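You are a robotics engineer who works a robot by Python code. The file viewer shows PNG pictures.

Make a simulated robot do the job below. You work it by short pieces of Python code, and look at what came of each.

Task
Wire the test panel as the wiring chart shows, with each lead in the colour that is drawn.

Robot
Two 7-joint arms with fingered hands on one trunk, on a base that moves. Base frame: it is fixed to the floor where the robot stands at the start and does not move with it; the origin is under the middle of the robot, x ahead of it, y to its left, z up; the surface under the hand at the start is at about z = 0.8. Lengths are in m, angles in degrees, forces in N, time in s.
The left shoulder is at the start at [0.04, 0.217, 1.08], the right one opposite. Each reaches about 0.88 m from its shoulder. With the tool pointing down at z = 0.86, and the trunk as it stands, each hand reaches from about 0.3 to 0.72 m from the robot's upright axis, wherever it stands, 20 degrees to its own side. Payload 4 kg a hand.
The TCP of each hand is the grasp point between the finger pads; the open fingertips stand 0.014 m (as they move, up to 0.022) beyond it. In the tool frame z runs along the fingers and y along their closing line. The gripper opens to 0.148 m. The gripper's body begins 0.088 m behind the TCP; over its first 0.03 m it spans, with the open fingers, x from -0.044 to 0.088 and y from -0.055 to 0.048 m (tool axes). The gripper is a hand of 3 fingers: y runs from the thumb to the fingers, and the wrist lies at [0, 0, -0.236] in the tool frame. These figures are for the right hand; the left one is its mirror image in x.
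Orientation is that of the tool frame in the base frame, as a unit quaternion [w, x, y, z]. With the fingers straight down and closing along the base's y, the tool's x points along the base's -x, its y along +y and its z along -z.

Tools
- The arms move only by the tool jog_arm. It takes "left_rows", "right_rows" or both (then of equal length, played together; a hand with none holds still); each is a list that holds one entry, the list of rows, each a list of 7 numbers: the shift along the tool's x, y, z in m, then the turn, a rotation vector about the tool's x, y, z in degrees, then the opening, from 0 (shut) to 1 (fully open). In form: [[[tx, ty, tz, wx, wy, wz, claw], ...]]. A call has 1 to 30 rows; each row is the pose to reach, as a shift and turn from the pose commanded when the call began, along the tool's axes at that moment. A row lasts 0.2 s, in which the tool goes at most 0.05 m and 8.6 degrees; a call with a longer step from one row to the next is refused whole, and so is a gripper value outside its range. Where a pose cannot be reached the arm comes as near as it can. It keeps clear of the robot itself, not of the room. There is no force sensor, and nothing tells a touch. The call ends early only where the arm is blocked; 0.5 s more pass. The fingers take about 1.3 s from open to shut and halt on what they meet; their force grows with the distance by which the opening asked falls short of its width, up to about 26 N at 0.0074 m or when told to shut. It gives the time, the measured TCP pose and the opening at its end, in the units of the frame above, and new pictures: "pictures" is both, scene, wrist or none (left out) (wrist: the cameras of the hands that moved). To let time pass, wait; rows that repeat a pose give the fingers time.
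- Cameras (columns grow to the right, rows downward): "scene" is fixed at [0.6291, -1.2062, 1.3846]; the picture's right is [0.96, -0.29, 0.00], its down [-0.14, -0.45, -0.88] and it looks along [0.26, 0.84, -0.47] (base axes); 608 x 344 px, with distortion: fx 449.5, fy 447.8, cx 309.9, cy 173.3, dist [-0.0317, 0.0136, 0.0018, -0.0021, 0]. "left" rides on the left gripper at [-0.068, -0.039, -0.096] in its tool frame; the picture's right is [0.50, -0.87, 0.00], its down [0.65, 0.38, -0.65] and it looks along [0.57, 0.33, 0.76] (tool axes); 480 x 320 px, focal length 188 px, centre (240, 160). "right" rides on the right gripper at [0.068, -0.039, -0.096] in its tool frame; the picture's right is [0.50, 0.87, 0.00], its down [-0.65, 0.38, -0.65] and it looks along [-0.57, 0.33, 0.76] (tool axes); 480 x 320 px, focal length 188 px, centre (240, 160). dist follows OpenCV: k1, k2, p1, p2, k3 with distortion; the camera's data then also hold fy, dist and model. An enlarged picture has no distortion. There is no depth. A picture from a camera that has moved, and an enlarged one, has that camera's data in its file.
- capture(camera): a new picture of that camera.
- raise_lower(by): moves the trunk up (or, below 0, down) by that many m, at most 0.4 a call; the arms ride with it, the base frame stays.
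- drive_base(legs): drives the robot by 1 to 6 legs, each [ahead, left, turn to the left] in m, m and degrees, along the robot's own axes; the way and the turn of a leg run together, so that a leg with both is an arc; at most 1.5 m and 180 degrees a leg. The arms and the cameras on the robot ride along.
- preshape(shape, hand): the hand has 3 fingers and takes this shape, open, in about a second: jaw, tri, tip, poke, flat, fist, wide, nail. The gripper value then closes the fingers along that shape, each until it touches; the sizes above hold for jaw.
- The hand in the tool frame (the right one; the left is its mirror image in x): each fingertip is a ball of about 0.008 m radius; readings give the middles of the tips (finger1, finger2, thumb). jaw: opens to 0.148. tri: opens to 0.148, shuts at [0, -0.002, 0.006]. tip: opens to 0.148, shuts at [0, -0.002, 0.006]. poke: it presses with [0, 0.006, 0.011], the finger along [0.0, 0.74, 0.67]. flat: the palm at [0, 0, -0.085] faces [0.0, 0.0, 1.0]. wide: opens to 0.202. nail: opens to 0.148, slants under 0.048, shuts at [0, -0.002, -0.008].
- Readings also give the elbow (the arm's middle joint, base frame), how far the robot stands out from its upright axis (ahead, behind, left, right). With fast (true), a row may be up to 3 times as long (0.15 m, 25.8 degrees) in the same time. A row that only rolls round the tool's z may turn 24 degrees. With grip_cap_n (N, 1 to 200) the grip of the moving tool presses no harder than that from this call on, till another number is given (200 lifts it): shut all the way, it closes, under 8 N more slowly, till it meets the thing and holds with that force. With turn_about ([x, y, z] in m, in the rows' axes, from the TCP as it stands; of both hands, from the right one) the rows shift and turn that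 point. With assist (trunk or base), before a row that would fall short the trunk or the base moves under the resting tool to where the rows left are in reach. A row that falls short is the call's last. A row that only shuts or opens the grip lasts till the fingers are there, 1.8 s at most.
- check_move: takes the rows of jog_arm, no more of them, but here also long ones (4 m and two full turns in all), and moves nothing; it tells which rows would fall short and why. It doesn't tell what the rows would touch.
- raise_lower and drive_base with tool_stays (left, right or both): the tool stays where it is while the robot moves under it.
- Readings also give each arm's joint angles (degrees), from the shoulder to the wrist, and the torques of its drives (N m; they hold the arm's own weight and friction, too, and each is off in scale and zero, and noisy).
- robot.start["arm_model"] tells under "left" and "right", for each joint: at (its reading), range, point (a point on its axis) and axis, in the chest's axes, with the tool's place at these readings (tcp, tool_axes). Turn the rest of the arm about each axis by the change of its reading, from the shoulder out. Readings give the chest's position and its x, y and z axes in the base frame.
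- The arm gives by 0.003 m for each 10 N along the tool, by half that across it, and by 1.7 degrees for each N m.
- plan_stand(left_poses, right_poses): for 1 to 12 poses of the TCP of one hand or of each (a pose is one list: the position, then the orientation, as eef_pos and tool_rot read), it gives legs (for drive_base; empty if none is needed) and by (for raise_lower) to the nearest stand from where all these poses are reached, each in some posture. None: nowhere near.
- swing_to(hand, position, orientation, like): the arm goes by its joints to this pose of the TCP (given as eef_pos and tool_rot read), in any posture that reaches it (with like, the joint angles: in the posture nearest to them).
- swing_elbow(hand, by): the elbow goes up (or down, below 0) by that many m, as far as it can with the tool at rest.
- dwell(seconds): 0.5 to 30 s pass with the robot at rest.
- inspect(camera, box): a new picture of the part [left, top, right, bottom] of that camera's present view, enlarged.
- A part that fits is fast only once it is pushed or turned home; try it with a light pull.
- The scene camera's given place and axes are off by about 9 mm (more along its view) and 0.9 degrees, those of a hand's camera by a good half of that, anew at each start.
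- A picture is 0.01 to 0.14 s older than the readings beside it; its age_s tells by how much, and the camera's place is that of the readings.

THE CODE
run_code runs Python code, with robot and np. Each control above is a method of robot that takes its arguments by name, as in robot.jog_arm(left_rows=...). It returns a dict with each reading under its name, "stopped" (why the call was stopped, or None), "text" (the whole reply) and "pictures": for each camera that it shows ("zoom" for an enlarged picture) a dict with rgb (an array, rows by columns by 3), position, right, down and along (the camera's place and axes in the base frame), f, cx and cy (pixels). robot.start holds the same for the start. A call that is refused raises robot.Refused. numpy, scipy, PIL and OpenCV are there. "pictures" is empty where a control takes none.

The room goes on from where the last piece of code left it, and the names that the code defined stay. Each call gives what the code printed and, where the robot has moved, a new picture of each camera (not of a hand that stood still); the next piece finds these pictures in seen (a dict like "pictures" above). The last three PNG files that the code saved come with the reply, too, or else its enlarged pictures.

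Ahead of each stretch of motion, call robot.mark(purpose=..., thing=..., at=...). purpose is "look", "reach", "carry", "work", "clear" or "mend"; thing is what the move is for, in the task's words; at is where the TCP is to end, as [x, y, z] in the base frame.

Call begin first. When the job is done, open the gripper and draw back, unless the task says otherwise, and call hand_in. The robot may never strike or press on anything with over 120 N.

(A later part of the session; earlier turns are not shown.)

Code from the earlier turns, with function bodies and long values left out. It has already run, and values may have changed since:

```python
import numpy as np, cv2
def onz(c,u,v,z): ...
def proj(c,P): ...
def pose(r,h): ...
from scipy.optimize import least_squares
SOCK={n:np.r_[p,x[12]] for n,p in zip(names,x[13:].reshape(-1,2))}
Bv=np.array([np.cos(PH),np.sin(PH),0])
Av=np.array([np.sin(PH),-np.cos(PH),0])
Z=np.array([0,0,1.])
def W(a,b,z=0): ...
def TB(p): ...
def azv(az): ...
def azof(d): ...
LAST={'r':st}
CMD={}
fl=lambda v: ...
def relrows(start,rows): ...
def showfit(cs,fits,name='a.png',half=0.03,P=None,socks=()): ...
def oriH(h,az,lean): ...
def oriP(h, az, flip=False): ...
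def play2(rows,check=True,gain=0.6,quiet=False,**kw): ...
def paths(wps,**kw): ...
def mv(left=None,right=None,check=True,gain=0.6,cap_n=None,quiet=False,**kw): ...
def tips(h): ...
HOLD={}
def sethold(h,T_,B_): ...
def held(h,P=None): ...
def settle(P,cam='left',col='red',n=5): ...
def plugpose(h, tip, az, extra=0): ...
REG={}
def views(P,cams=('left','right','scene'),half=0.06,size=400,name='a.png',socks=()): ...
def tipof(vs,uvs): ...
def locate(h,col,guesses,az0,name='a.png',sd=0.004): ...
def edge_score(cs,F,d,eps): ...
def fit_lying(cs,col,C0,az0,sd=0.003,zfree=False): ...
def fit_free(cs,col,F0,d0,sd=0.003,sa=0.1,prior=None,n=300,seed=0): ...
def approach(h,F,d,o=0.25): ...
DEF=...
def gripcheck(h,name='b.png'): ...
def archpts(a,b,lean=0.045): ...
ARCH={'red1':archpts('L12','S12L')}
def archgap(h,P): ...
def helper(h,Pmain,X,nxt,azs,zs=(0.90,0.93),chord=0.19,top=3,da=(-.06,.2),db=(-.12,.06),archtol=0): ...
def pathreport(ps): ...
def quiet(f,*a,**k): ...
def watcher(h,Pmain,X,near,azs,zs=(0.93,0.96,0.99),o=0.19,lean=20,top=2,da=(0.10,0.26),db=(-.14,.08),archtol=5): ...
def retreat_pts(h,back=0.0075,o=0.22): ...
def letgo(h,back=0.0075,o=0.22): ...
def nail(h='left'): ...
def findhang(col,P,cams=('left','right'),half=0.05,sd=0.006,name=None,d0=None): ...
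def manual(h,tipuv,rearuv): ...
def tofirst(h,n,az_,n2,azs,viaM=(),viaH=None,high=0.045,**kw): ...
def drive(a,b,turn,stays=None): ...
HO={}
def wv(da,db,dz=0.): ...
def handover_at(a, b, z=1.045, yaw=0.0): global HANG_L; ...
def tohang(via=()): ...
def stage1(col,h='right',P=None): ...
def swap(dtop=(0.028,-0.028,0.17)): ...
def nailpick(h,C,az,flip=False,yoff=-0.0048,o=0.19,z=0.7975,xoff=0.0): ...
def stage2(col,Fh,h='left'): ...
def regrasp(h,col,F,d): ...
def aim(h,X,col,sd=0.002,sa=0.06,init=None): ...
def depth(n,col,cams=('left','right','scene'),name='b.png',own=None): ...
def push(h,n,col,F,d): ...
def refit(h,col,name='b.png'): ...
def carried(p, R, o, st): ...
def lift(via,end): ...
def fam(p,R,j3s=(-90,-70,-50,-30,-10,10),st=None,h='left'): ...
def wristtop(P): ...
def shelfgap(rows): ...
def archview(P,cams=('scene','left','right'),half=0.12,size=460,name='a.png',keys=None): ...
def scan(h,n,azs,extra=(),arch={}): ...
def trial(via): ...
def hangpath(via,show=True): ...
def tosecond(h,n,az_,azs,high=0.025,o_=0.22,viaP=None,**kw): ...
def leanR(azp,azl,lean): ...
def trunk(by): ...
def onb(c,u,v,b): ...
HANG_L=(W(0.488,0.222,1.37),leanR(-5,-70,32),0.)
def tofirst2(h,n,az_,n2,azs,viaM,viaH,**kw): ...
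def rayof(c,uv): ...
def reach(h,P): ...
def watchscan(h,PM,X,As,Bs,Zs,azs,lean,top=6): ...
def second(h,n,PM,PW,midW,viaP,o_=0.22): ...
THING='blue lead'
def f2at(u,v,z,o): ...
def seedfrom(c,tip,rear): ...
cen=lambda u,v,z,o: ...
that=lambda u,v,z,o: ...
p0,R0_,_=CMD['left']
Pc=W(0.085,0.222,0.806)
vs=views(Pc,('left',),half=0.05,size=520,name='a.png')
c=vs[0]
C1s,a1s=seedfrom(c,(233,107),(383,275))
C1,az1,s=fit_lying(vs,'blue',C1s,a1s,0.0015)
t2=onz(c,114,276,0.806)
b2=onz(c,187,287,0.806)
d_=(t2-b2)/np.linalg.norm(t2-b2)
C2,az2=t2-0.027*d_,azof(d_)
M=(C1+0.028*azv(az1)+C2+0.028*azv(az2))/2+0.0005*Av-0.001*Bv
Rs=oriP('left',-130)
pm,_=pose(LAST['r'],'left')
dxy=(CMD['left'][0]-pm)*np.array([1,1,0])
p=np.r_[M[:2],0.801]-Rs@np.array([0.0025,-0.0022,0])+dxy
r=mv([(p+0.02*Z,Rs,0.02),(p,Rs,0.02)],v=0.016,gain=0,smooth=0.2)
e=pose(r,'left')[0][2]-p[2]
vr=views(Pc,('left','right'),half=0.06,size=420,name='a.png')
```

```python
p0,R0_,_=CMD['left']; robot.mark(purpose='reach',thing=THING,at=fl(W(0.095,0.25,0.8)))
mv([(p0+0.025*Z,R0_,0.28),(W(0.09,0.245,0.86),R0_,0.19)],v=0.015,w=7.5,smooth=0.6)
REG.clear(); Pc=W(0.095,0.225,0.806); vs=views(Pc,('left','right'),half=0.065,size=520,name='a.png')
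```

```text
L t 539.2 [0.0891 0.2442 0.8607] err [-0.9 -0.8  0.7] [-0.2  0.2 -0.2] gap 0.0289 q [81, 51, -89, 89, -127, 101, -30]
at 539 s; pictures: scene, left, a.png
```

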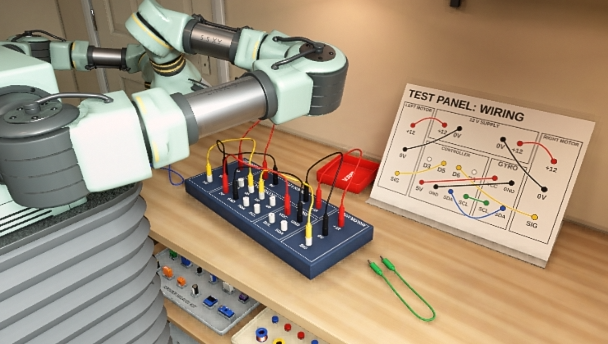

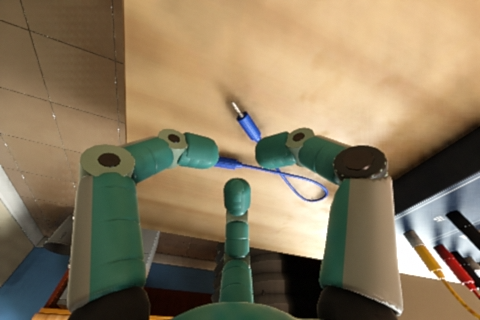

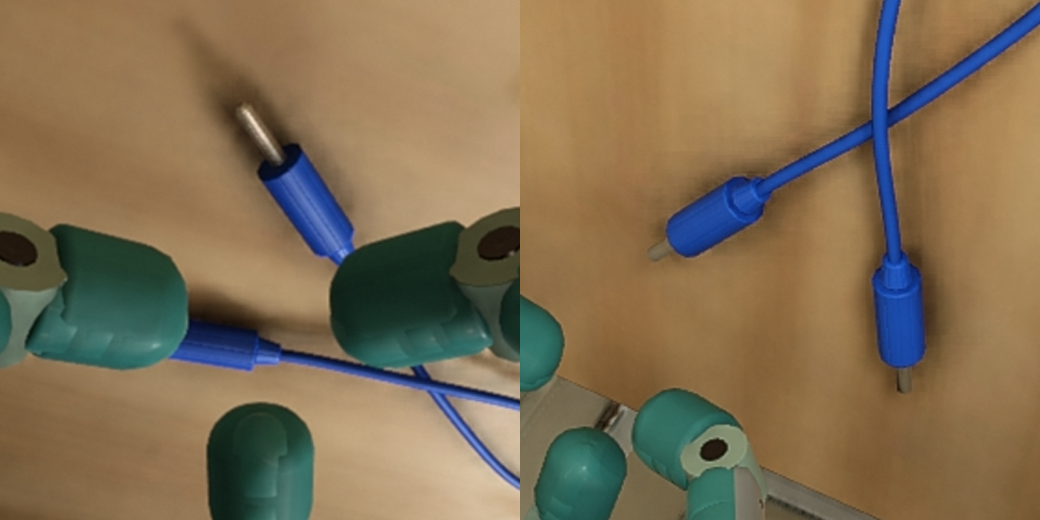

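```python
C2s,a2s=seedfrom(vs[1],(904-520,386),(895-520,258)); C2,az2,s=fit_lying(vs,'blue',C2s,a2s,0.003); print(TB(C2),az2,s)
mv([(np.r_[C2[:2],0.855]+0.005*azv(az2+90),oriP('left',az2),0.19)],v=0.015)
REG.clear(); pl=locate('left','blue',[tuple(TB(C2)[:2])],az2,sd=0.003)
```

```text
[0.093  0.1921 0.806 ] -82.52381339321884 0.6772432231629525
L t 541.4 [0.095  0.1871 0.8547] err [ 1.3 -0.1 -0.3] [-0.2 -0.2  0.3] gap 0.0289 q [74, 57, -81, 104, -133, 105, 24]
[0.0897 0.1923 0.806 ] -82.3 0.67
at 541 s; pictures: scene, left, a.png
```

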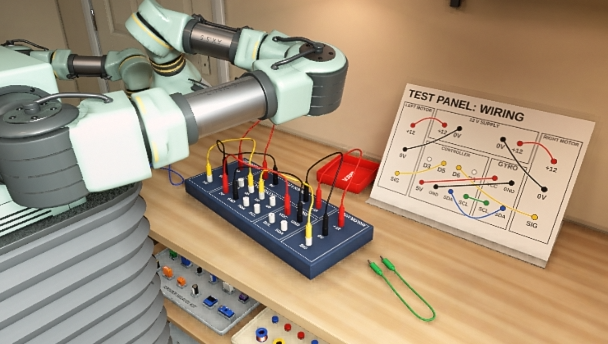

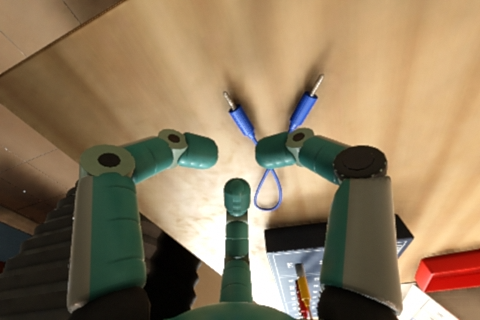

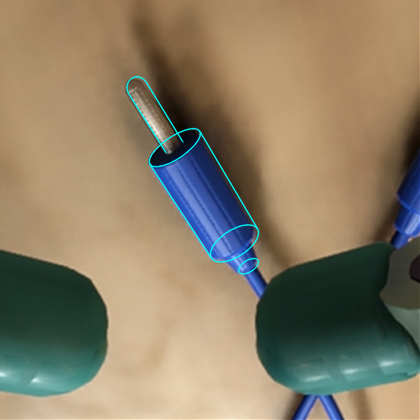

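```python
okp=nailpick('left',pl[0][0],-82.3,xoff=0.001,z=0.7985); print(okp)
if okp:
    tohang([(0.09,0.197,0.96,0.25),(0.085,0.195,1.10,0.6),(0.14,0.165,1.25,0.95)])
    print(settle(HO['P'],'right','blue',8))
    F,d,s=findhang('blue',HO['P'],sd=0.008,name='a.png')
```

```text
L t 543.3 [0.0904 0.1868 0.8001] err [-0.5 -0.9  1.6] [-0.3 -0.2  0.1] gap 0.0284 q [67, 56, -81, 100, -135, 98, 25]
[[-18.8, 10.3, -8.7], [19.2, 11.0, -8.2], [-0.2, -22.3, -7.6]]
L t 544.4 [0.0906 0.1871 0.7988] err [-0.3 -0.6  0.3] [-0.1  0.  -0. ] gap 0.0177 q [67, 56, -82, 100, -135, 98, 25]
[[-12.1, 8.1, -9.8], [12.4, 7.4, -10.8], [0.5, -15.7, -8.5]]
L t 545.8 [0.0904 0.1875 0.8329] err [-0.5 -0.2  0.4] [-0.1  0.1 -0. ] gap 0.0153 q [71, 56, -82, 102, -134, 103, 24]
[[-12.8, 6.8, -9.3], [12.7, 6.6, -8.8], [0.2, -15.7, -8.2]] separation 22.4
False
at 546 s; pictures: scene, left, a.png
```

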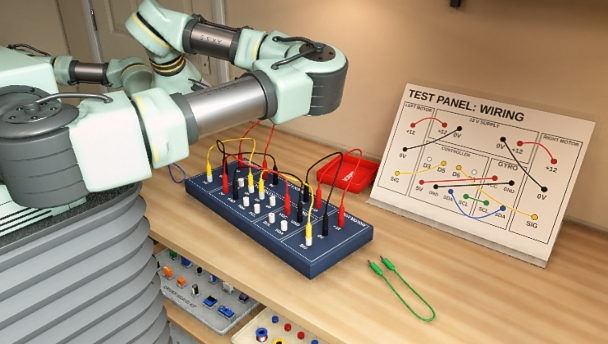

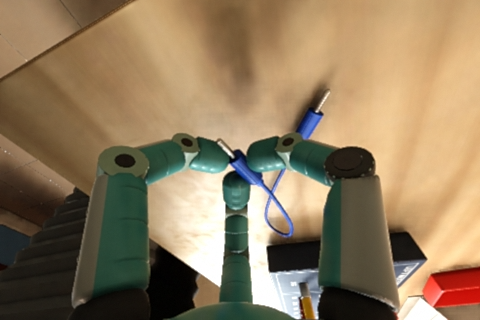

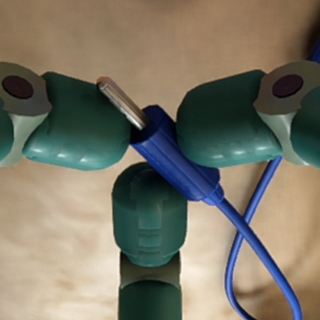

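```python
pm,Rm=pose(LAST['r'],'left'); P0=pm+Rm@np.array([0,-0.0035,-0.008]); d0=-Rm[:,0]
REG.clear(); vs=views(P0,('left','right'),half=0.03,size=420,name=None)
fits=[fit_free(vs,'blue',P0+0.012*d0,d0,0.002,0.1,seed=s,n=300) for s in(0,1,2)]
for F,d,s in fits: print((Rm.T@(F-pm)*1000).round(1),(Rm.T@d).round(2),round(s,2))
F,d,s=max(fits,key=lambda t:t[2]); showfit(vs,[(F,d)],'a.png',0.03,P0)
```

```text
[-9.4 -4.6 -9.6] [-0.97  0.09 -0.2 ] 0.61
[-11.1  -2.3  -5.8] [-0.98  0.17 -0.09] 0.75
[-11.1  -2.1  -5.3] [-0.98  0.18 -0.05] 0.73
at 549 s; pictures: a.png
```

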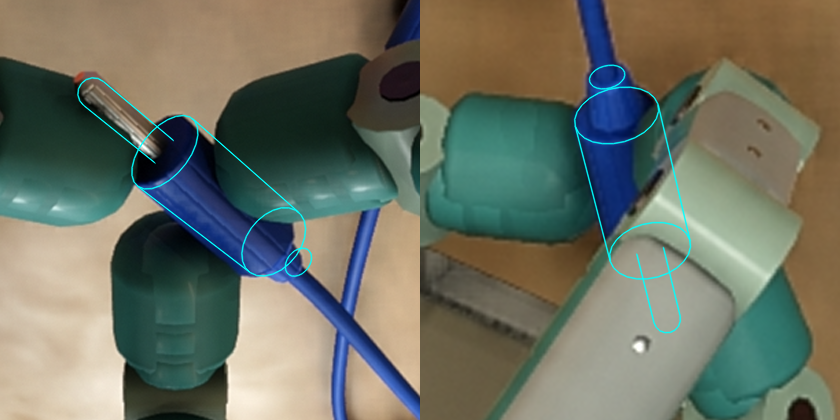

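```python
tohang([(0.09,0.197,0.96,0.25),(0.085,0.195,1.10,0.6),(0.14,0.165,1.25,0.95)])
print(settle(HO['P'],'right','blue',8))
F,d,s=findhang('blue',HO['P'],sd=0.008,name='a.png')
```

```text
left post gap 1000 arches {}
right post gap 1000 arches {'red1': 182, 'black1': 98, 'yel2': 126, 'g': 127, 'f': 98}
rows 19 min gap 0.203 chord 0.311 0.384
L t 554.1 [0.2054 0.14   1.2977] err [-1.2 -0.3 -2.3] [-0.1 -0.2  0.1] gap 0.0154 q [116, 49, -57, 105, -117, 131, 40]
R t 554.1 [0.3949 0.1037 1.056 ] err [-0.1  0.3  1. ] [ 0.2 -0.1 -0. ] gap 0.0474 q [94, 21, -74, 134, -142, 111, 97]
[[-12.8, 6.8, -9.3], [11.6, 6.9, -7.8], [0.5, -16.1, -8.9]]
2
hang [0.2716 0.1789 1.0491] [0.1 0.9] score [1.5  1.49] spread 0.1
at 558 s; pictures: scene, left, a.png
```

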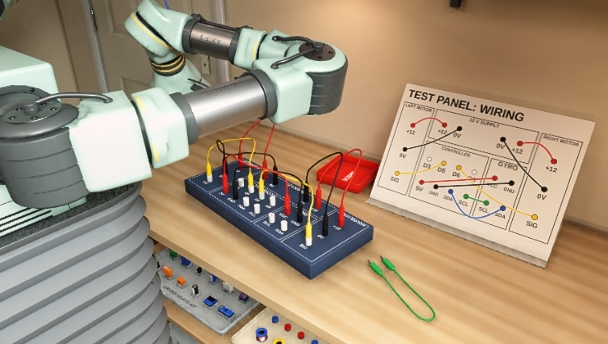

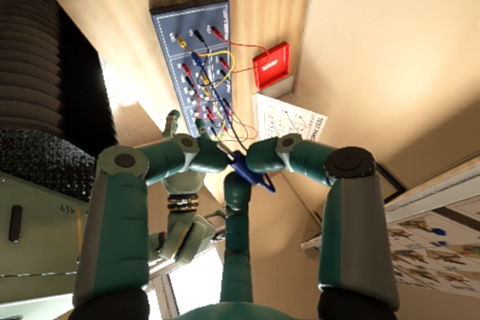

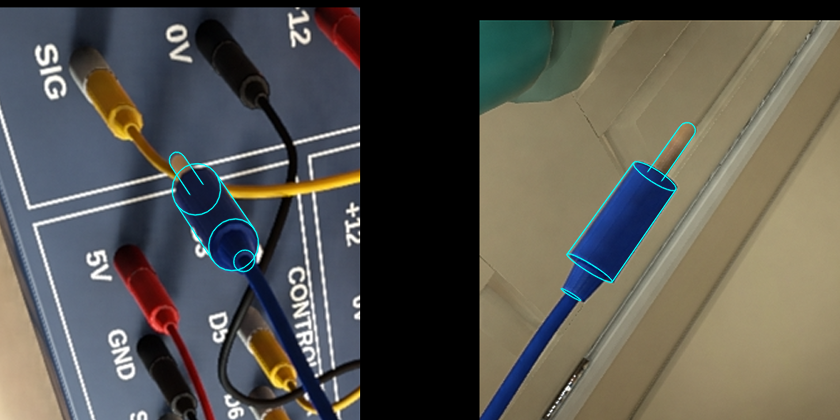

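```python
stage1('blue',P=F-0.013*d)
```

```text
hang [0.2719 0.1788 1.0491] [1.  0.9] score [1.32 1.48] spread 1.2
R t 560.6 [0.2772 0.1765 1.0716] err [ 1.7  0.6 -0.7] [-0.  -0.1 -0.1] gap 0.0369 q [96, 4, -77, 106, -143, 105, 89]
hang [0.2699 0.177  1.0476] [-5.5  2.5] score [0.73 1.11] spread 9.1
right F [ 4.7  9.1 22.8] d [0.36 0.27 0.89] axis at tips [-2.1  4.1  6. ] grip from front 18.9 tilt from vertical [-5.5  2.5]
R t 562.5 [0.2715 0.1738 1.0715] err [-1.9 -0.  -0.2] [ 0.1 -0.   0. ] gap 0.0101 q [96, 3, -77, 106, -143, 105, 90]
[[9.9, 6.3, 6.3], [-10.4, 6.4, 5.8], [0.3, -12.1, 5.2]]
tip radii [11.7 12.1 12.3]
at 562 s; pictures: scene, right, a.png, c.png
```

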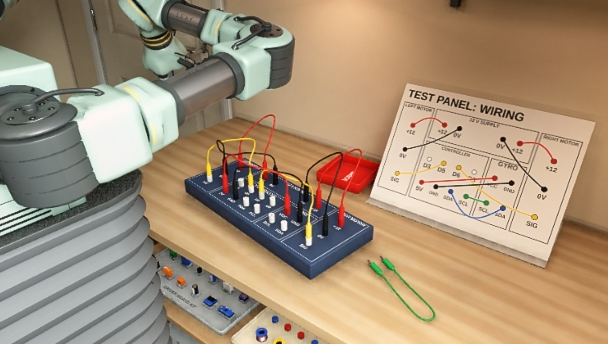

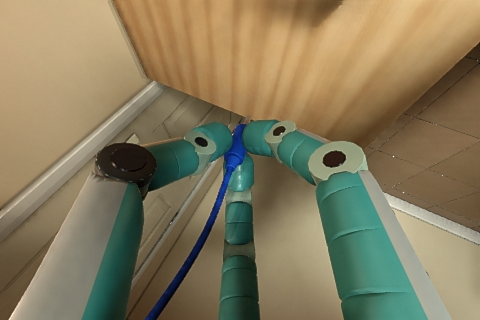

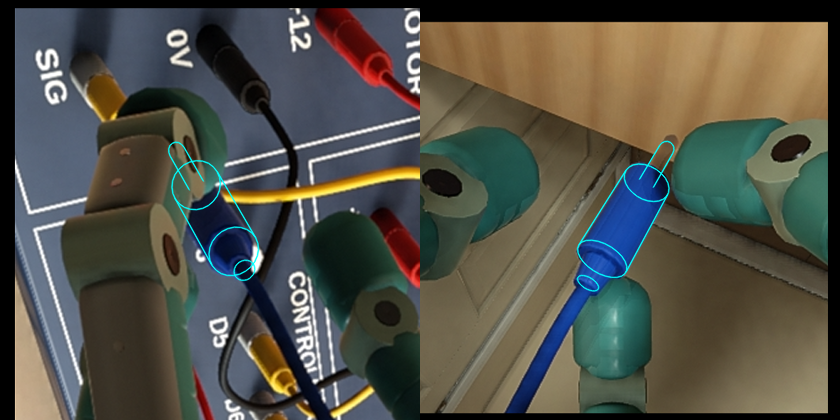

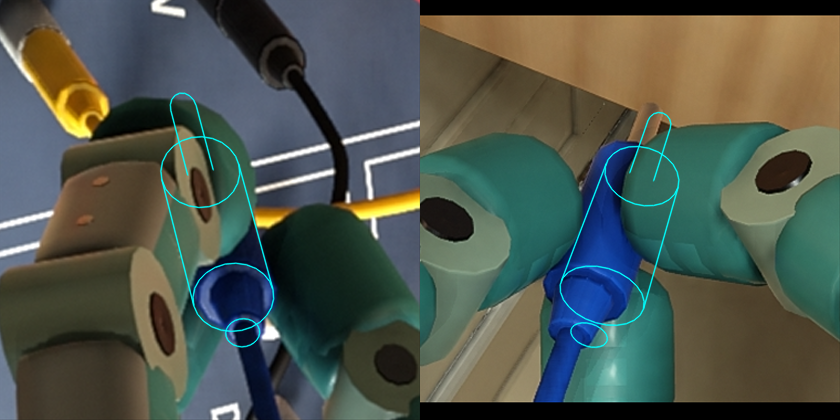

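```python
Fh=swap(); stage2('blue',Fh)
```

```text
rows 13 min gap 0.051 chord 0.151 0.224
{'red1': 136, 'black1': 95, 'yel2': 90, 'f': 114} 1000
L t 566.6 [0.2584 0.1672 1.0067] err [-0.4  0.8  0.6] [ 0.2 -0.1  0.1] gap 0.0155 q [73, 53, -59, 131, -132, 98, 59]
R t 566.6 [0.2972 0.1352 1.2244] err [ 0.7 -0.3 -0.6] [ 0.   0.2 -0.2] gap 0.0099 q [124, -7, -83, 64, -108, 130, 31]
[[-12.8, 6.8, -9.3], [13.2, 5.9, -8.7], [0.5, -16.1, -8.9]] [[10.6, 4.5, 5.8], [-11.0, 5.3, 4.9], [-0.1, -11.5, 5.4]]
hang [0.2549 0.1589 0.9897] [ -0.7 -12.9] score [1.42 1.71] spread 1.5
left F [-11.7  11.2  10.2] d [-0.48  0.47  0.74] axis at tips [-8.9  8.6  6. ] grip from front 5.6 tilt from vertical [ -0.7 -12.9]
L t 571.8 [0.2537 0.1607 1.0119] err [0.6 0.2 0.3] [ 0.1 -0.1  0. ] gap 0.0539 q [73, 54, -58, 132, -132, 98, 59]
hang [0.2548 0.1585 0.9899] [ -1.3 -13.2] score [1.57 1.56] spread 0.1
left F [-9.4  8.2 18.3] d [-0.49  0.47  0.73] axis at tips [-1.1  0.4  6. ] grip from front 16.8 tilt from vertical [ -1.3 -13.2]
L t 574.4 [0.2533 0.1595 1.0116] err [ 0.6 -0.9 -0.2] [ 0.1 -0.   0. ] gap 0.01 q [73, 54, -58, 133, -132, 98, 59]
[[-9.0, 5.0, 4.9], [10.9, 6.9, 5.5], [0.3, -11.8, 4.8]]
tip radii [10.9 12.3 11.8]
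at 574 s; pictures: scene, right, left, b.png
```

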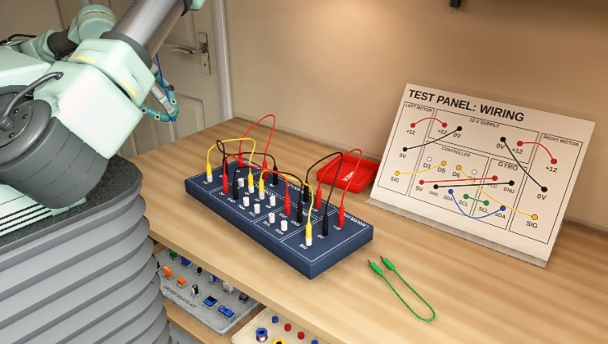

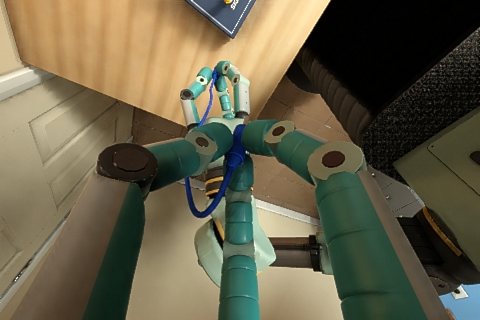

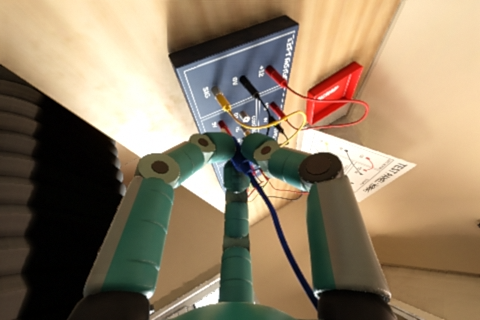

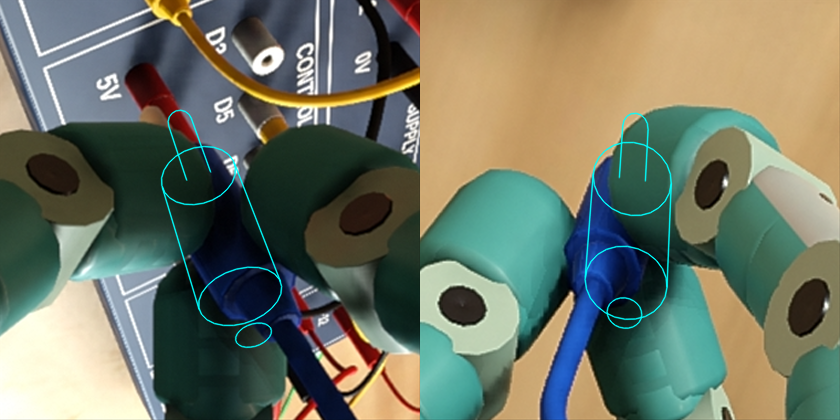

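```python
HOLD['left']=DEF['left']; F0,d0=held('left'); pm,Rm=pose(LAST['r'],'left'); REG.clear()
vs=views(F0-0.008*d0,('left','right','scene'),half=0.032,size=420,name='c.png')
di=Rm@np.array([-0.27,0.33,0.9]); di/=np.linalg.norm(di); Fi=pm+Rm@np.array([0,0,0.005])+0.018*di
fits=[fit_free(vs[:2],'blue',Fi,di,0.002,0.1,seed=s,n=400) for s in(0,1,2,3)]
for F,d,s in fits: print((Rm.T@(F-pm)*1000).round(1),(Rm.T@d).round(2),round(s,2))
F,d,s=max(fits,key=lambda t:t[2]); showfit(vs,[(F,d)],'b.png',0.032,F0-0.008*d0)
```

```text
[-5.1  3.4 22.1] [-0.3   0.24  0.93] 0.65
[-4.3  3.9 21.4] [-0.32  0.27  0.91] 0.59
[-4.2  3.  20.7] [-0.34  0.24  0.91] 0.58
[-5.6  2.5 19.5] [-0.37  0.19  0.91] 0.55
at 574 s; pictures: c.png, b.png
```

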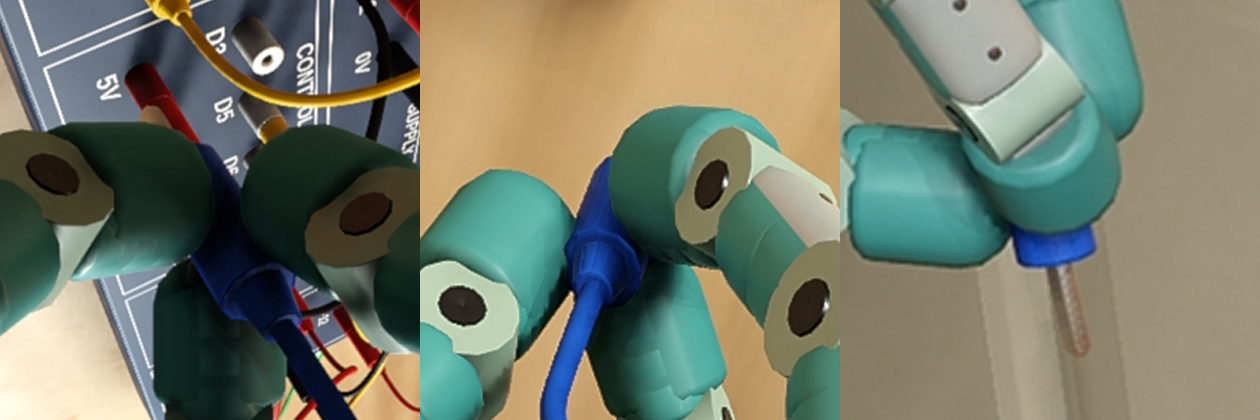

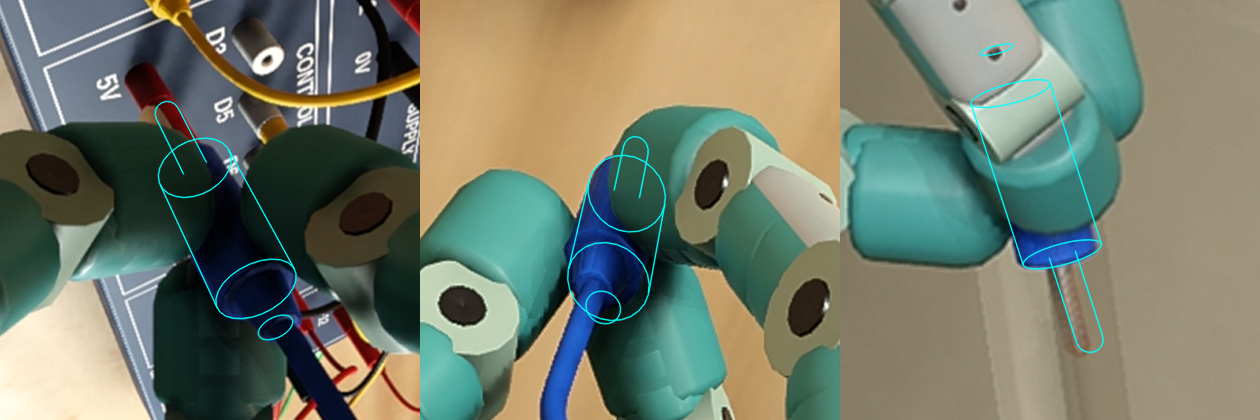

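```python
T_=tipof([vs[0],vs[2]],[(150,116),(238,346)]); B_=tipof([vs[0],vs[1]],[(279,327),(177,300)])
T_=T_[0] if isinstance(T_,tuple) else T_; B_=B_[0] if isinstance(B_,tuple) else B_
print(np.linalg.norm(T_-B_)); F,d=sethold('left',T_,B_); showfit(vs,[(F,d)],'b.png',0.032,F0-0.008*d0)
scan('left','SDA',(-30,-35,-40,-45,-50)); scan('right','gSDA',(0,10,20))
AV=archview(W(0.53,0.18,0.92),half=0.15,cams=('scene','left'),size=560,name='a.png',keys=('f','g','yel1'))
```

```text
res [0.4 0.4]
res [0.3 0.3]
0.04745811689784159
left F [-5.6  4.8 22.1] d [-0.33  0.29  0.9 ] axis at tips [ 0.3 -0.4  6. ] grip from front 17.9 tilt from vertical [8.2 0.6]
   left SDA -30 8.1 open 7.6 {'g': -9, 'f': 6}
   left SDA -35 9.5 open 9.8 {'g': -10, 'f': 4}
   left SDA -40 10.9 open 9.9 {'g': -10, 'f': 2}
   left SDA -45 12.5 open 8.3 {'g': -8, 'f': 0}
   left SDA -50 13.5 open 6.9 {'g': -10, 'f': -2}
   right gSDA 0 19.7 open 14.0 {'yel1': -2}
   right gSDA 10 17.5 open 12.5 {'yel1': -3}
   right gSDA 20 14.0 open 9.1 {'yel1': -5}
at 574 s; pictures: b.png, a.png
```

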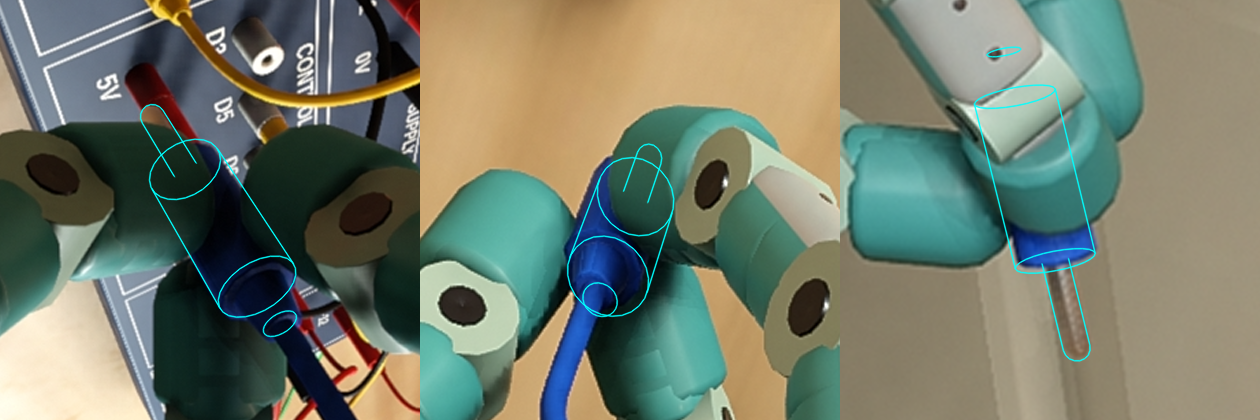

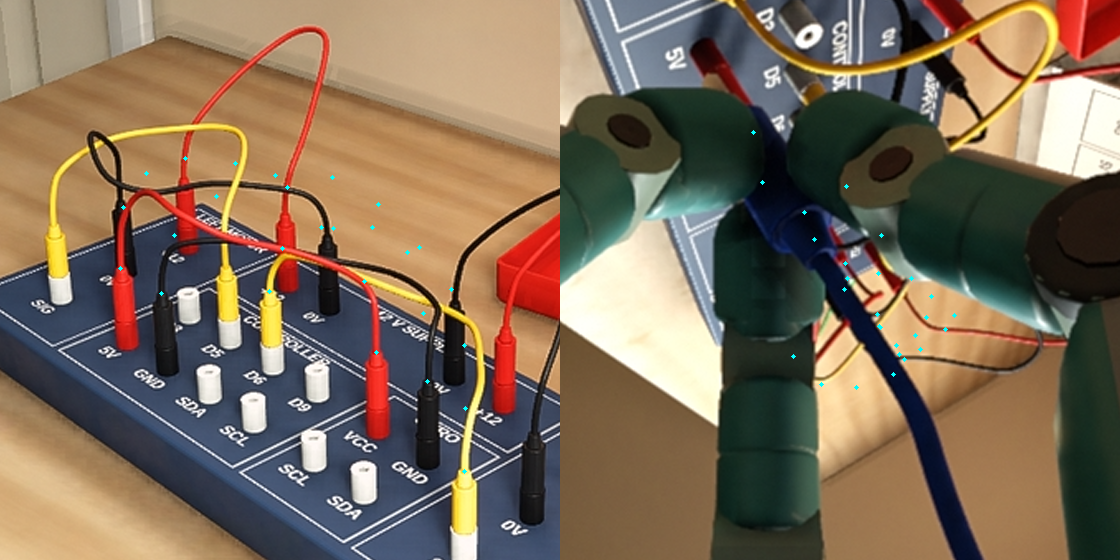

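```python
def fitarch(c,n1,n2,pts,L=0.268):
    A=SOCK[n1]+0.033*Z; B=SOCK[n2]+0.033*Z; pts=np.array(pts,float); tt=np.linspace(0,1,60)
    from scipy.interpolate import BSpline
    def curve(x):
        cp=np.array([A,A+0.03*Z,x[0:3],x[3:6],x[6:9],B+0.03*Z,B]); return BSpline([0,0,0,0,.25,.5,.75,1,1,1,1],cp,3)(tt)
    def res(x):
        q=curve(x); uv=np.array([proj(c,p)[0] for p in q]); dd=np.min(np.linalg.norm(pts[:,None]-uv[None],axis=2),1)
        return np.r_[dd/3,(np.linalg.norm(np.diff(q,axis=0),axis=1).sum()-L)/0.002,np.diff(q,2,axis=0).ravel()/0.0012]
    out=[]
    for ln in(-0.05,0,0.05):
        x0=np.concatenate([A+(B-A)*t+0.085*Z+ln*Bv for t in(.2,.5,.8)]); s=least_squares(res,x0,x_scale=0.01,max_nfev=60); q=curve(s.x); out.append((s.cost,q[np.linspace(0,59,9).astype(int)])); print(round(s.cost,1),[TB(p).round(3).tolist() for p in q[[12,22,30,38,48]]])
    return min(out,key=lambda t:t[0])[1]
q=fitarch(AV[0],'5V','VCC',[(120,250),(125,210),(150,191),(170,200),(190,215),(215,228),(240,237),(300,255),(350,270),(375,295),(378,325)])
```

```text
9.8 [[0.421, 0.181, 0.948], [0.435, 0.174, 0.957], [0.463, 0.17, 0.947], [0.518, 0.183, 0.938], [0.573, 0.195, 0.927]]
15.0 [[0.422, 0.182, 0.947], [0.431, 0.177, 0.955], [0.455, 0.172, 0.946], [0.514, 0.182, 0.939], [0.574, 0.193, 0.928]]
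36.3 [[0.434, 0.178, 0.938], [0.508, 0.201, 0.927], [0.563, 0.215, 0.91], [0.576, 0.207, 0.915], [0.576, 0.193, 0.923]]
at 574 s; pictures: none, as the robot has not moved
```

```python
ARCH['f']=archpts('5V','VCC',-0.035)
ps,g,ch=tofirst2('left','SDA',-42,'gSDA',(15,30,0),viaM=[(0.35,0.10,0.995),(0.445,0.085,0.935),(0.478,0.125,0.915)],viaH=[(0.45,0.10,1.15),(0.585,0.10,1.02)],chord=0.19,archtol=0,db=(-.04,0.001),da=(0.0,0.1))
```

```text
13.4 [0.619 0.121 0.9  ] 0 clear 10.6 angle 88 gap 0.043 {'black1': 147, 'red2': 106, 'black2': 63, 'yel1': 30, 'g': 52, 'f': 37}
13.3 [0.639 0.141 0.9  ] 15 clear 8.2 angle 87 gap 0.06 {'black1': 158, 'red2': 75, 'black2': 32, 'yel1': 3, 'g': 36, 'f': 41}
13.2 [0.639 0.121 0.9  ] 0 clear 11.6 angle 89 gap 0.061 {'black1': 164, 'red2': 100, 'black2': 55, 'yel1': 20, 'g': 51, 'f': 49}
left post gap 18.6 arches {'red1': 93, 'black1': 25, 'yel2': 26, 'f': -8, 'g': -10, 'yel1': 24, 'black2': 121, 'red2': 143}
right post gap 57.6 arches {'black1': 146, 'yel2': 169, 'f': 37, 'g': 52, 'yel1': 30, 'black2': 63, 'red2': 106}
rows 15 min gap 0.043 chord 0.141 0.214
every row is in reach
[[0.263, 0.154, 1.01], [0.283, 0.142, 1.007], [0.302, 0.13, 1.003], [0.321, 0.119, 1.0], [0.34, 0.108, 0.995], [0.359, 0.101, 0.987], [0.378, 0.096, 0.977], [0.397, 0.093, 0.965], [0.416, 0.091, 0.953], [0.434, 0.091, 0.942], [0.45, 0.098, 0.932], [0.464, 0.111, 0.923], [0.475, 0.128, 0.916], [0.484, 0.148, 0.91], [0.488, 0.159, 0.907]]
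[[0.312, 0.132, 1.217], [0.341, 0.125, 1.203], [0.369, 0.119, 1.19], [0.397, 0.112, 1.176], [0.425, 0.106, 1.162], [0.451, 0.102, 1.145], [0.476, 0.1, 1.125], [0.499, 0.1, 1.103], [0.522, 0.1, 1.081], [0.545, 0.1, 1.059], [0.567, 0.101, 1.036], [0.586, 0.103, 1.011], [0.6, 0.109, 0.984], [0.613, 0.115, 0.955], [0.62, 0.119, 0.939]]
at 574 s; pictures: scene
```

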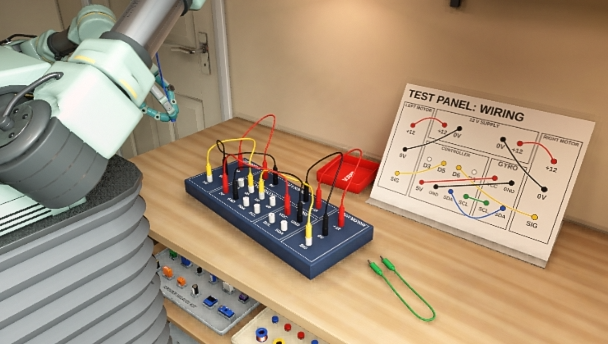

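```python
robot.mark(purpose='carry',thing=THING+' to the controller SDA socket',at=fl(ps['left'][-1][0])); play2(ps)
F,d,vs=aim('left',SOCK['SDA'],'blue')
```

```text
L t 578.9 [0.4887 0.1589 0.9077] err [ 1.1 -0.2  0.5] [ 0.   0.1 -0.2] gap 0.0099 q [85, 11, -94, 114, -152, 98, 95]
R t 578.9 [0.6174 0.1186 0.9393] err [-2.6 -0.6 -0.1] [-0.1  0.  -0.1] gap 0.0083 q [83, 49, -81, 134, -145, 115, 102]
left 1 sockets [ 0.2 -0.8  0.6 -1.2 -0.6 -0.3]
right 3 sockets [ 0.1 -2.3  0.3  0.2  0.6 -0.1]
  left ring 6.1 [0. 0.]  right ring 4.8 [ 0.2 -0.1]  scene ring 4.7 [0.1 0.1]
tip-socket [ 3.   1.5 11.9] tilt [-2.2  0.8] scores [1.42 1.44 1.44 1.45] spread [0.2 0.1 0.1 0. ]
at 579 s; pictures: scene, right, left, a.png
```

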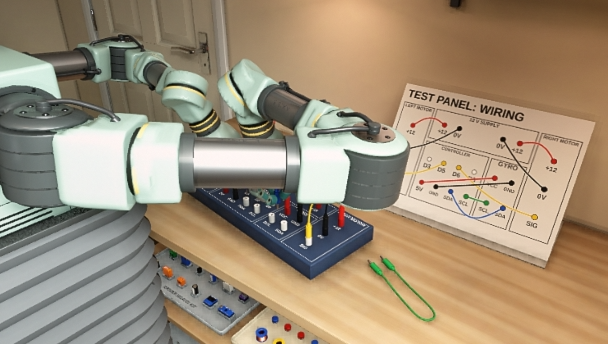

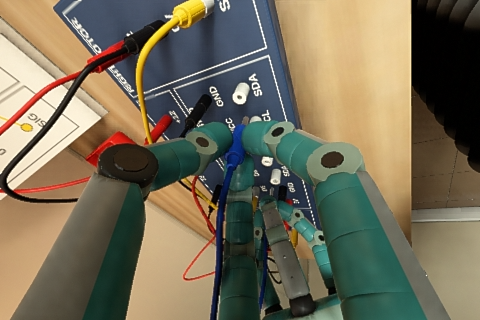

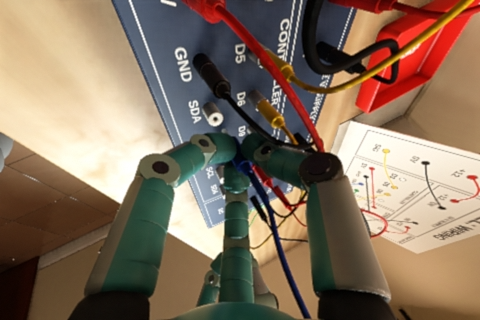

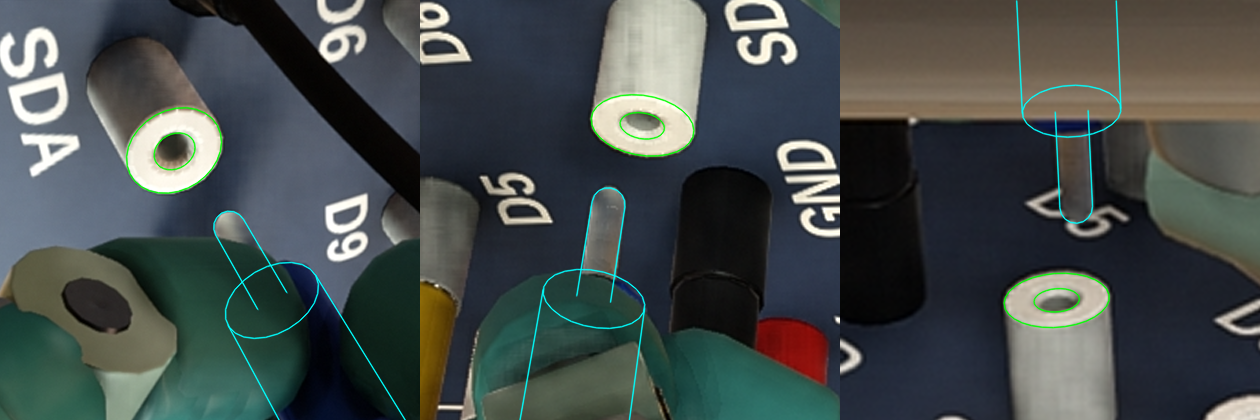

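```python
push('left','SDA','blue',F,d)
X=SOCK['gSDA']; PM=(*plugpose('right',X+0.011*Z,8),0.); print(reach('right',PM))
watchscan('left',PM,X,(0.42,0.44,0.46),(0.09,0.11,0.13),(0.93,0.96),(-55,-40,-25),20,8)
```

```text
L t 580.9 [0.4851 0.1586 0.877 ] err [1.2 0.5 5.5] [ 0.3 -0.2  0.2] gap 0.0104 q [80, 13, -94, 114, -156, 94, 96]
[[-7.6, 3.4, 3.9], [12.1, 5.6, 6.2], [0.3, -11.8, 4.8]] shoulder torque drop 4.8
SDA proud by -0.6 mm score 0.44, at 0: 0.37, at +4: 0.29
128
(np.float64(9.4), 0.42, 0.09, 0.93, -40) 56.6 {'f': 39} J4 130 gap 0.113
(np.float64(6.7), 0.42, 0.13, 0.96, -25) 56.9 {'f': 11} J4 123 gap 0.099
(np.float64(6.7), 0.44, 0.09, 0.93, -40) 53.2 {'f': 29} J4 128 gap 0.094
(np.float64(6.7), 0.44, 0.13, 0.96, -25) 58.1 {'g': 36, 'f': 2} J4 121 gap 0.08
(np.float64(6.4), 0.46, 0.13, 0.96, -25) 55.0 {'g': 28, 'f': -7} J4 118 gap 0.06
(np.float64(6.2), 0.42, 0.11, 0.93, -40) 40.9 {'f': 22} J4 127 gap 0.11
(np.float64(5.9), 0.44, 0.11, 0.93, -40) 38.8 {'g': 34, 'f': 12} J4 124 gap 0.091
(np.float64(5.5), 0.42, 0.09, 0.96, -40) 76.4 {} J4 131 gap 0.107
at 581 s; pictures: scene, left, b.png
```

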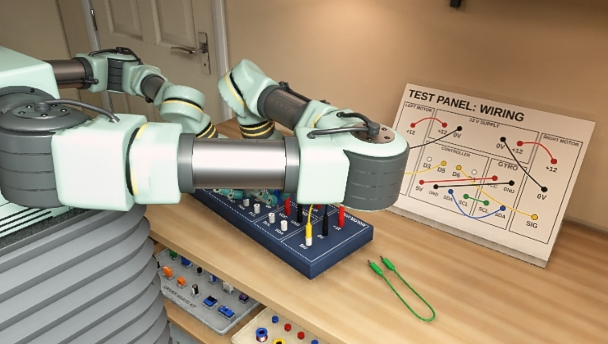

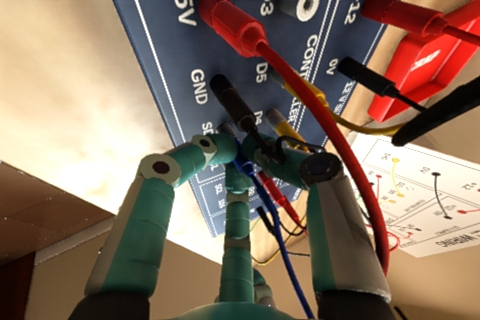

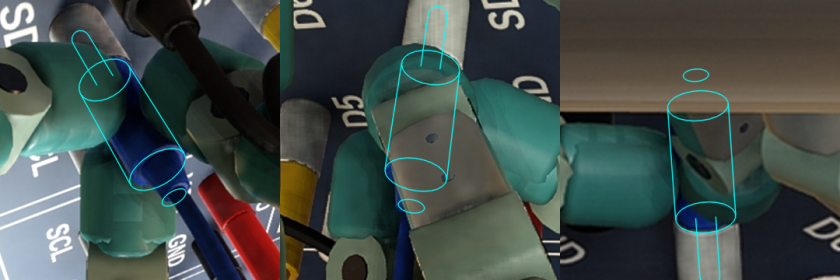

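```python
second('right','gSDA',PM,(W(0.43,0.095,0.93),oriH('left',-40,20),0.19),(0.452,0.12,0.925),(0.62,0.133,0.925),o_=0.2)
F,d,vs=aim('right',SOCK['gSDA'],'blue')
```

```text
left post gap 1.6 arches {'red1': 89, 'black1': 28, 'black2': 126, 'yel1': 24, 'yel2': 18, 'g': -10, 'f': -9}
right post gap 22.3 arches {'black1': 139, 'red2': 74, 'black2': 33, 'yel1': -2, 'g': 26, 'f': 18}
rows 7 min gap 0.054 chord 0.151 0.197
L t 583.4 [0.4824 0.1579 0.8782] err [-1.4 -0.1 -0.8] [0.2 0.2 0.2] gap 0.0286 q [80, 13, -94, 115, -156, 95, 97]
L t 585.3 [0.4306 0.0929 0.9293] err [ 0.6 -2.1 -0.7] [-0.1  0.2  0.3] gap 0.0303 q [86, 19, -90, 129, -145, 104, 101]
R t 585.3 [0.6207 0.1399 0.9083] err [0.6 0.6 0.8] [ 0.   0.2 -0.2] gap 0.0083 q [78, 50, -82, 129, -145, 106, 94]
left 3 sockets [ 1.  -0.3  0.5  0.4 -1.6  0. ]
right 2 sockets [ 0.3 -0.7  0.4  0.5  0.2  0.2]
  left ring 5.2 [ 0.2 -0. ]  right ring 5.1 [-0.2  0. ]  scene ring 4.7 [-0.1  0.1]
tip-socket [ 2.3  1.8 11.1] tilt [0.9 1.7] scores [1.37 1.39 1.38 1.29] spread [0.3 0.  0.3 0.7]
at 585 s; pictures: scene, right, left, a.png
```

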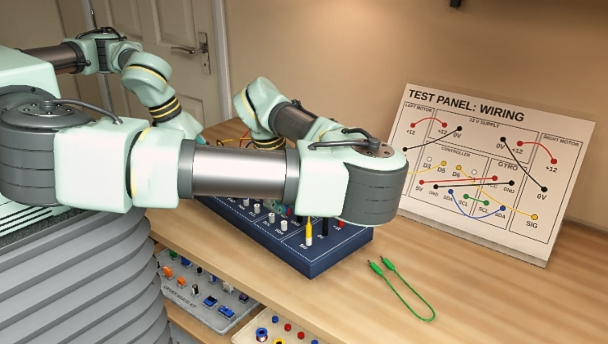

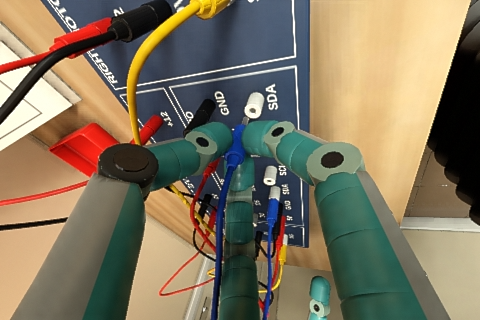

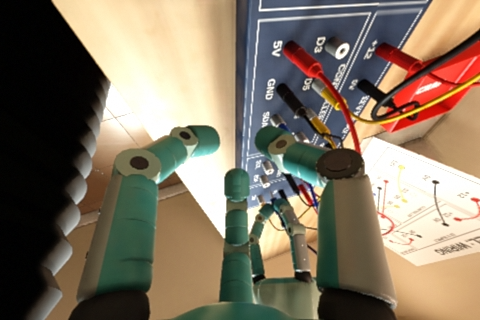

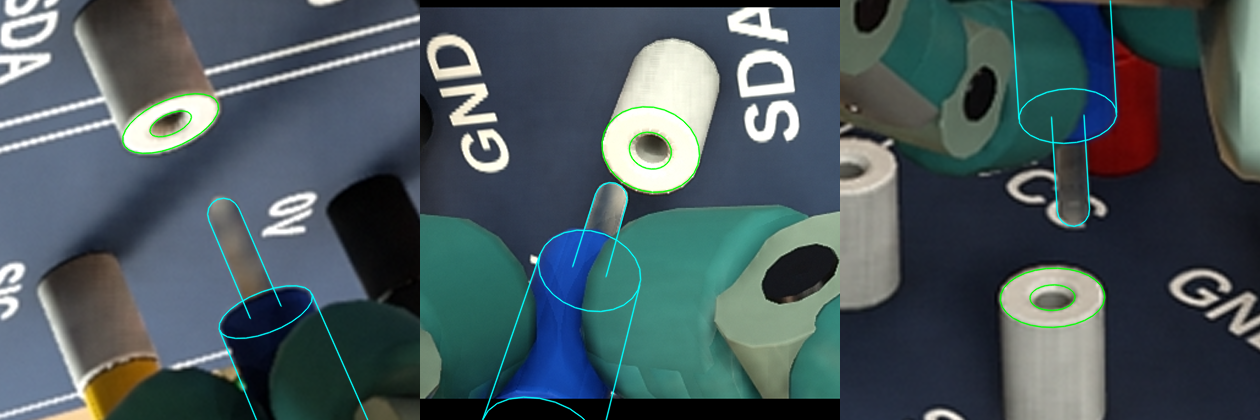

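```python
push('right','gSDA','blue',F,d)
ARCH['h']=archpts('SDA','gSDA',0.0)
SG=(0.66,-0.285,-18)
for st in[(0.66,-0.285,-18,1.17),(0.64,-0.29,-20,1.17),(0.62,-0.29,-22,1.17)]:
    print(st); print(' pick'); fam(W(0.83,0.21,0.7975),oriP('left',-117.5),(-90,-70),st)
    print(' SCL'); fam(*plugpose('left',SOCK['SCL']+0.02*Z,-40),(-70,),st); print(' SCL front'); fam(*plugpose('left',SOCK['SCL']+0.02*Z-0.05*Bv,-40),(-70,),st)
    print(' gSCL'); fam(*plugpose('right',SOCK['gSCL']-0.02*Z,30),(-90,),st,'right')
```

```text
R t 587.2 [0.6187 0.1382 0.8788] err [0.4 0.3 5.9] [ 0.4 -0.2 -0.1] gap 0.0087 q [74, 50, -84, 128, -149, 104, 95]
[[8.4, 4.1, 4.7], [-10.3, 5.4, 4.9], [-0.1, -11.5, 5.4]] shoulder torque drop 4.5
gSDA proud by 0.6 mm score 0.40, at 0: 0.33, at +4: 0.19
(0.66, -0.285, -18, 1.17)
 pick
    [  74    7  -90   73 -136  101   26] [0.56 0.16 1.07]
    [  63    5  -70   73 -162  120   11] [0.56 0.13 1.01]
 SCL
 SCL front
 gSCL
    [  77  -11  -90   93 -147  102   84] [0.89 0.04 1.1 ]
(0.64, -0.29, -20, 1.17)
 pick
    [  74    6  -90   70 -135  100   26] [0.56 0.15 1.07]
    [  64    4  -70   70 -161  118   11] [0.56 0.13 1.02]
 SCL
 SCL front
 gSCL
    [  78  -10  -90   93 -146  101   82] [0.88 0.03 1.1 ]
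(0.62, -0.29, -22, 1.17)
 pick
    [  75    6  -90   67 -134  100   26] [0.56 0.15 1.07]
    [  64    4  -70   67 -160  117   12] [0.56 0.13 1.02]
 SCL
 SCL front
 gSCL
    [  78   -9  -90   94 -145  100   80] [0.88 0.02 1.1 ]
at 587 s; pictures: scene, right, b.png
```

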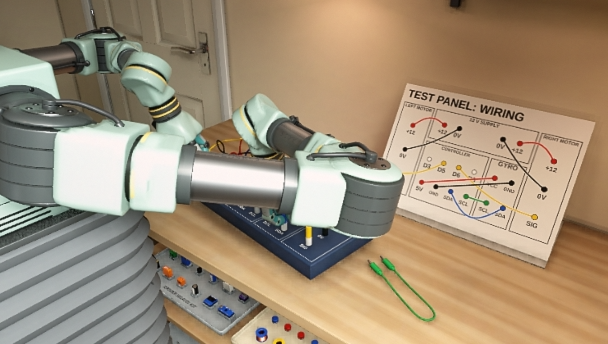

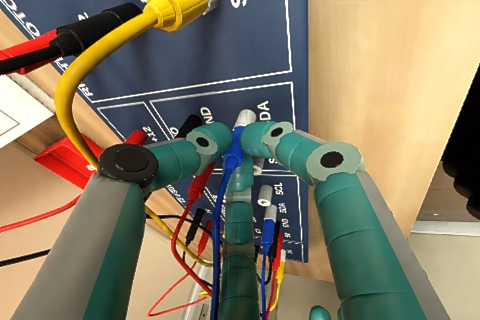

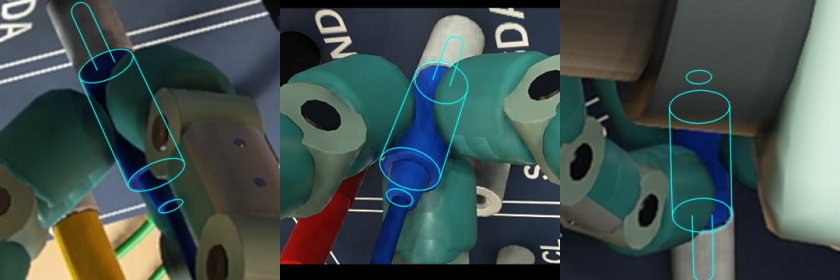

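```python
HOLD['left']=DEF['left']; SG=(0.69,-0.33,-10,1.23); handover_at(0.69,0.15,1.10,-10)
st=SG; print(' pick'); fam(W(0.83,0.21,0.7975),oriP('left',-117.5),(-90,-70),st)
print(' SCL'); fam(*plugpose('left',SOCK['SCL']+0.02*Z,-40),(-70,),st); print(' SCL front'); fam(*plugpose('left',SOCK['SCL']+0.02*Z-0.06*Bv,-40),(-70,),st)
print(' gSCL'); fam(*plugpose('right',SOCK['gSCL']-0.02*Z,30),(-90,),st,'right')
print(' hang'); fam(HANG_L[0],HANG_L[1],(-70,),st)
print(' standby'); fam(HO['P']+wv(0.128,-0.055),oriH('right',40+HO['yaw'],32),(-70,),st,'right')
print(' take'); fam(HO['P']+0.01*Z,oriH('right',40+HO['yaw'],32),(-70,),st,'right')
print(' top'); fam(HO['P']+wv(0.028,-0.028,0.17),oriH('right',60+HO['yaw'],2),(-90,),st,'right')
print(' regrip'); fam(HO['P']+wv(-0.01,0.003,-0.05),oriH('left',-45+HO['yaw'],32),(-70,),st)
PR=carried(W(0.98,0.07,1.02),oriH('right',25,30),0.33,SG); print(TB(PR[0]))
up,aw=retreat_pts('right',o=0.2); keepc=CMD['right']; CMD['right']=[keepc[0]+0.0075*Z,keepc[1],0.2]
L=[(W(0.43,0.11,1.0),oriP('left',-105),0.19)]
Rr=[up,aw,PR]
ps=paths({'left':L,'right':Rr},v=0.025,smooth=0.8); pathreport(ps)
t=robot.check_move(**{k+'_rows':[relrows(CMD[k] if k=='left' else keepc,v)] for k,v in ps.items()})['text'].split('\n')[0]; CMD['right']=keepc; print(t)
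print([TB(p[0]).round(3).tolist() for p in ps['right']])
```

```text
pick
    [  69   -5  -90   47 -134   92    9] [0.6  0.06 1.1 ]
    [  61   -6  -70   47 -158  104   -1] [0.61 0.05 1.07]
 SCL
    [  61   56  -70  123 -146   99   63] [ 0.23 -0.01  1.13]
 SCL front
    [  57   59  -70  135 -151  102   70] [ 0.22 -0.02  1.13]
 gSCL
    [  71   -9  -90   80 -151   96   82] [0.88 0.01 1.11]
 hang
    [ 121   43  -70  105 -109  115   54] [0.3  0.02 1.39]
 standby
    [  87   33  -70  136 -142  108   86] [ 1.14 -0.05  1.22]
 take
    [  86   11  -70  113 -151  113   79] [1.01 0.02 1.22]
 top
    [ 124    3  -90   73 -101  123   30] [ 0.95 -0.03  1.44]
 regrip
    [  78   43  -70  126 -138   94   68] [0.31 0.06 1.18]
[0.6313 0.1386 1.02  ]
left post gap 54.6 arches {'red1': 144, 'black1': 53, 'yel1': 106, 'yel2': 85, 'g': 51, 'f': 23, 'h': 63}
right post gap 0.5 arches {'black1': 142, 'red2': 77, 'black2': 31, 'yel1': -6, 'g': 27, 'f': 26, 'h': 5}
rows 8 min gap 0.094 chord 0.195 0.204
every row is in reach
[[0.619, 0.131, 0.891], [0.621, 0.116, 0.91], [0.623, 0.104, 0.927], [0.626, 0.102, 0.945], [0.627, 0.111, 0.965], [0.629, 0.122, 0.987], [0.63, 0.133, 1.008], [0.631, 0.139, 1.02]]
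at 587 s; pictures: scene
```

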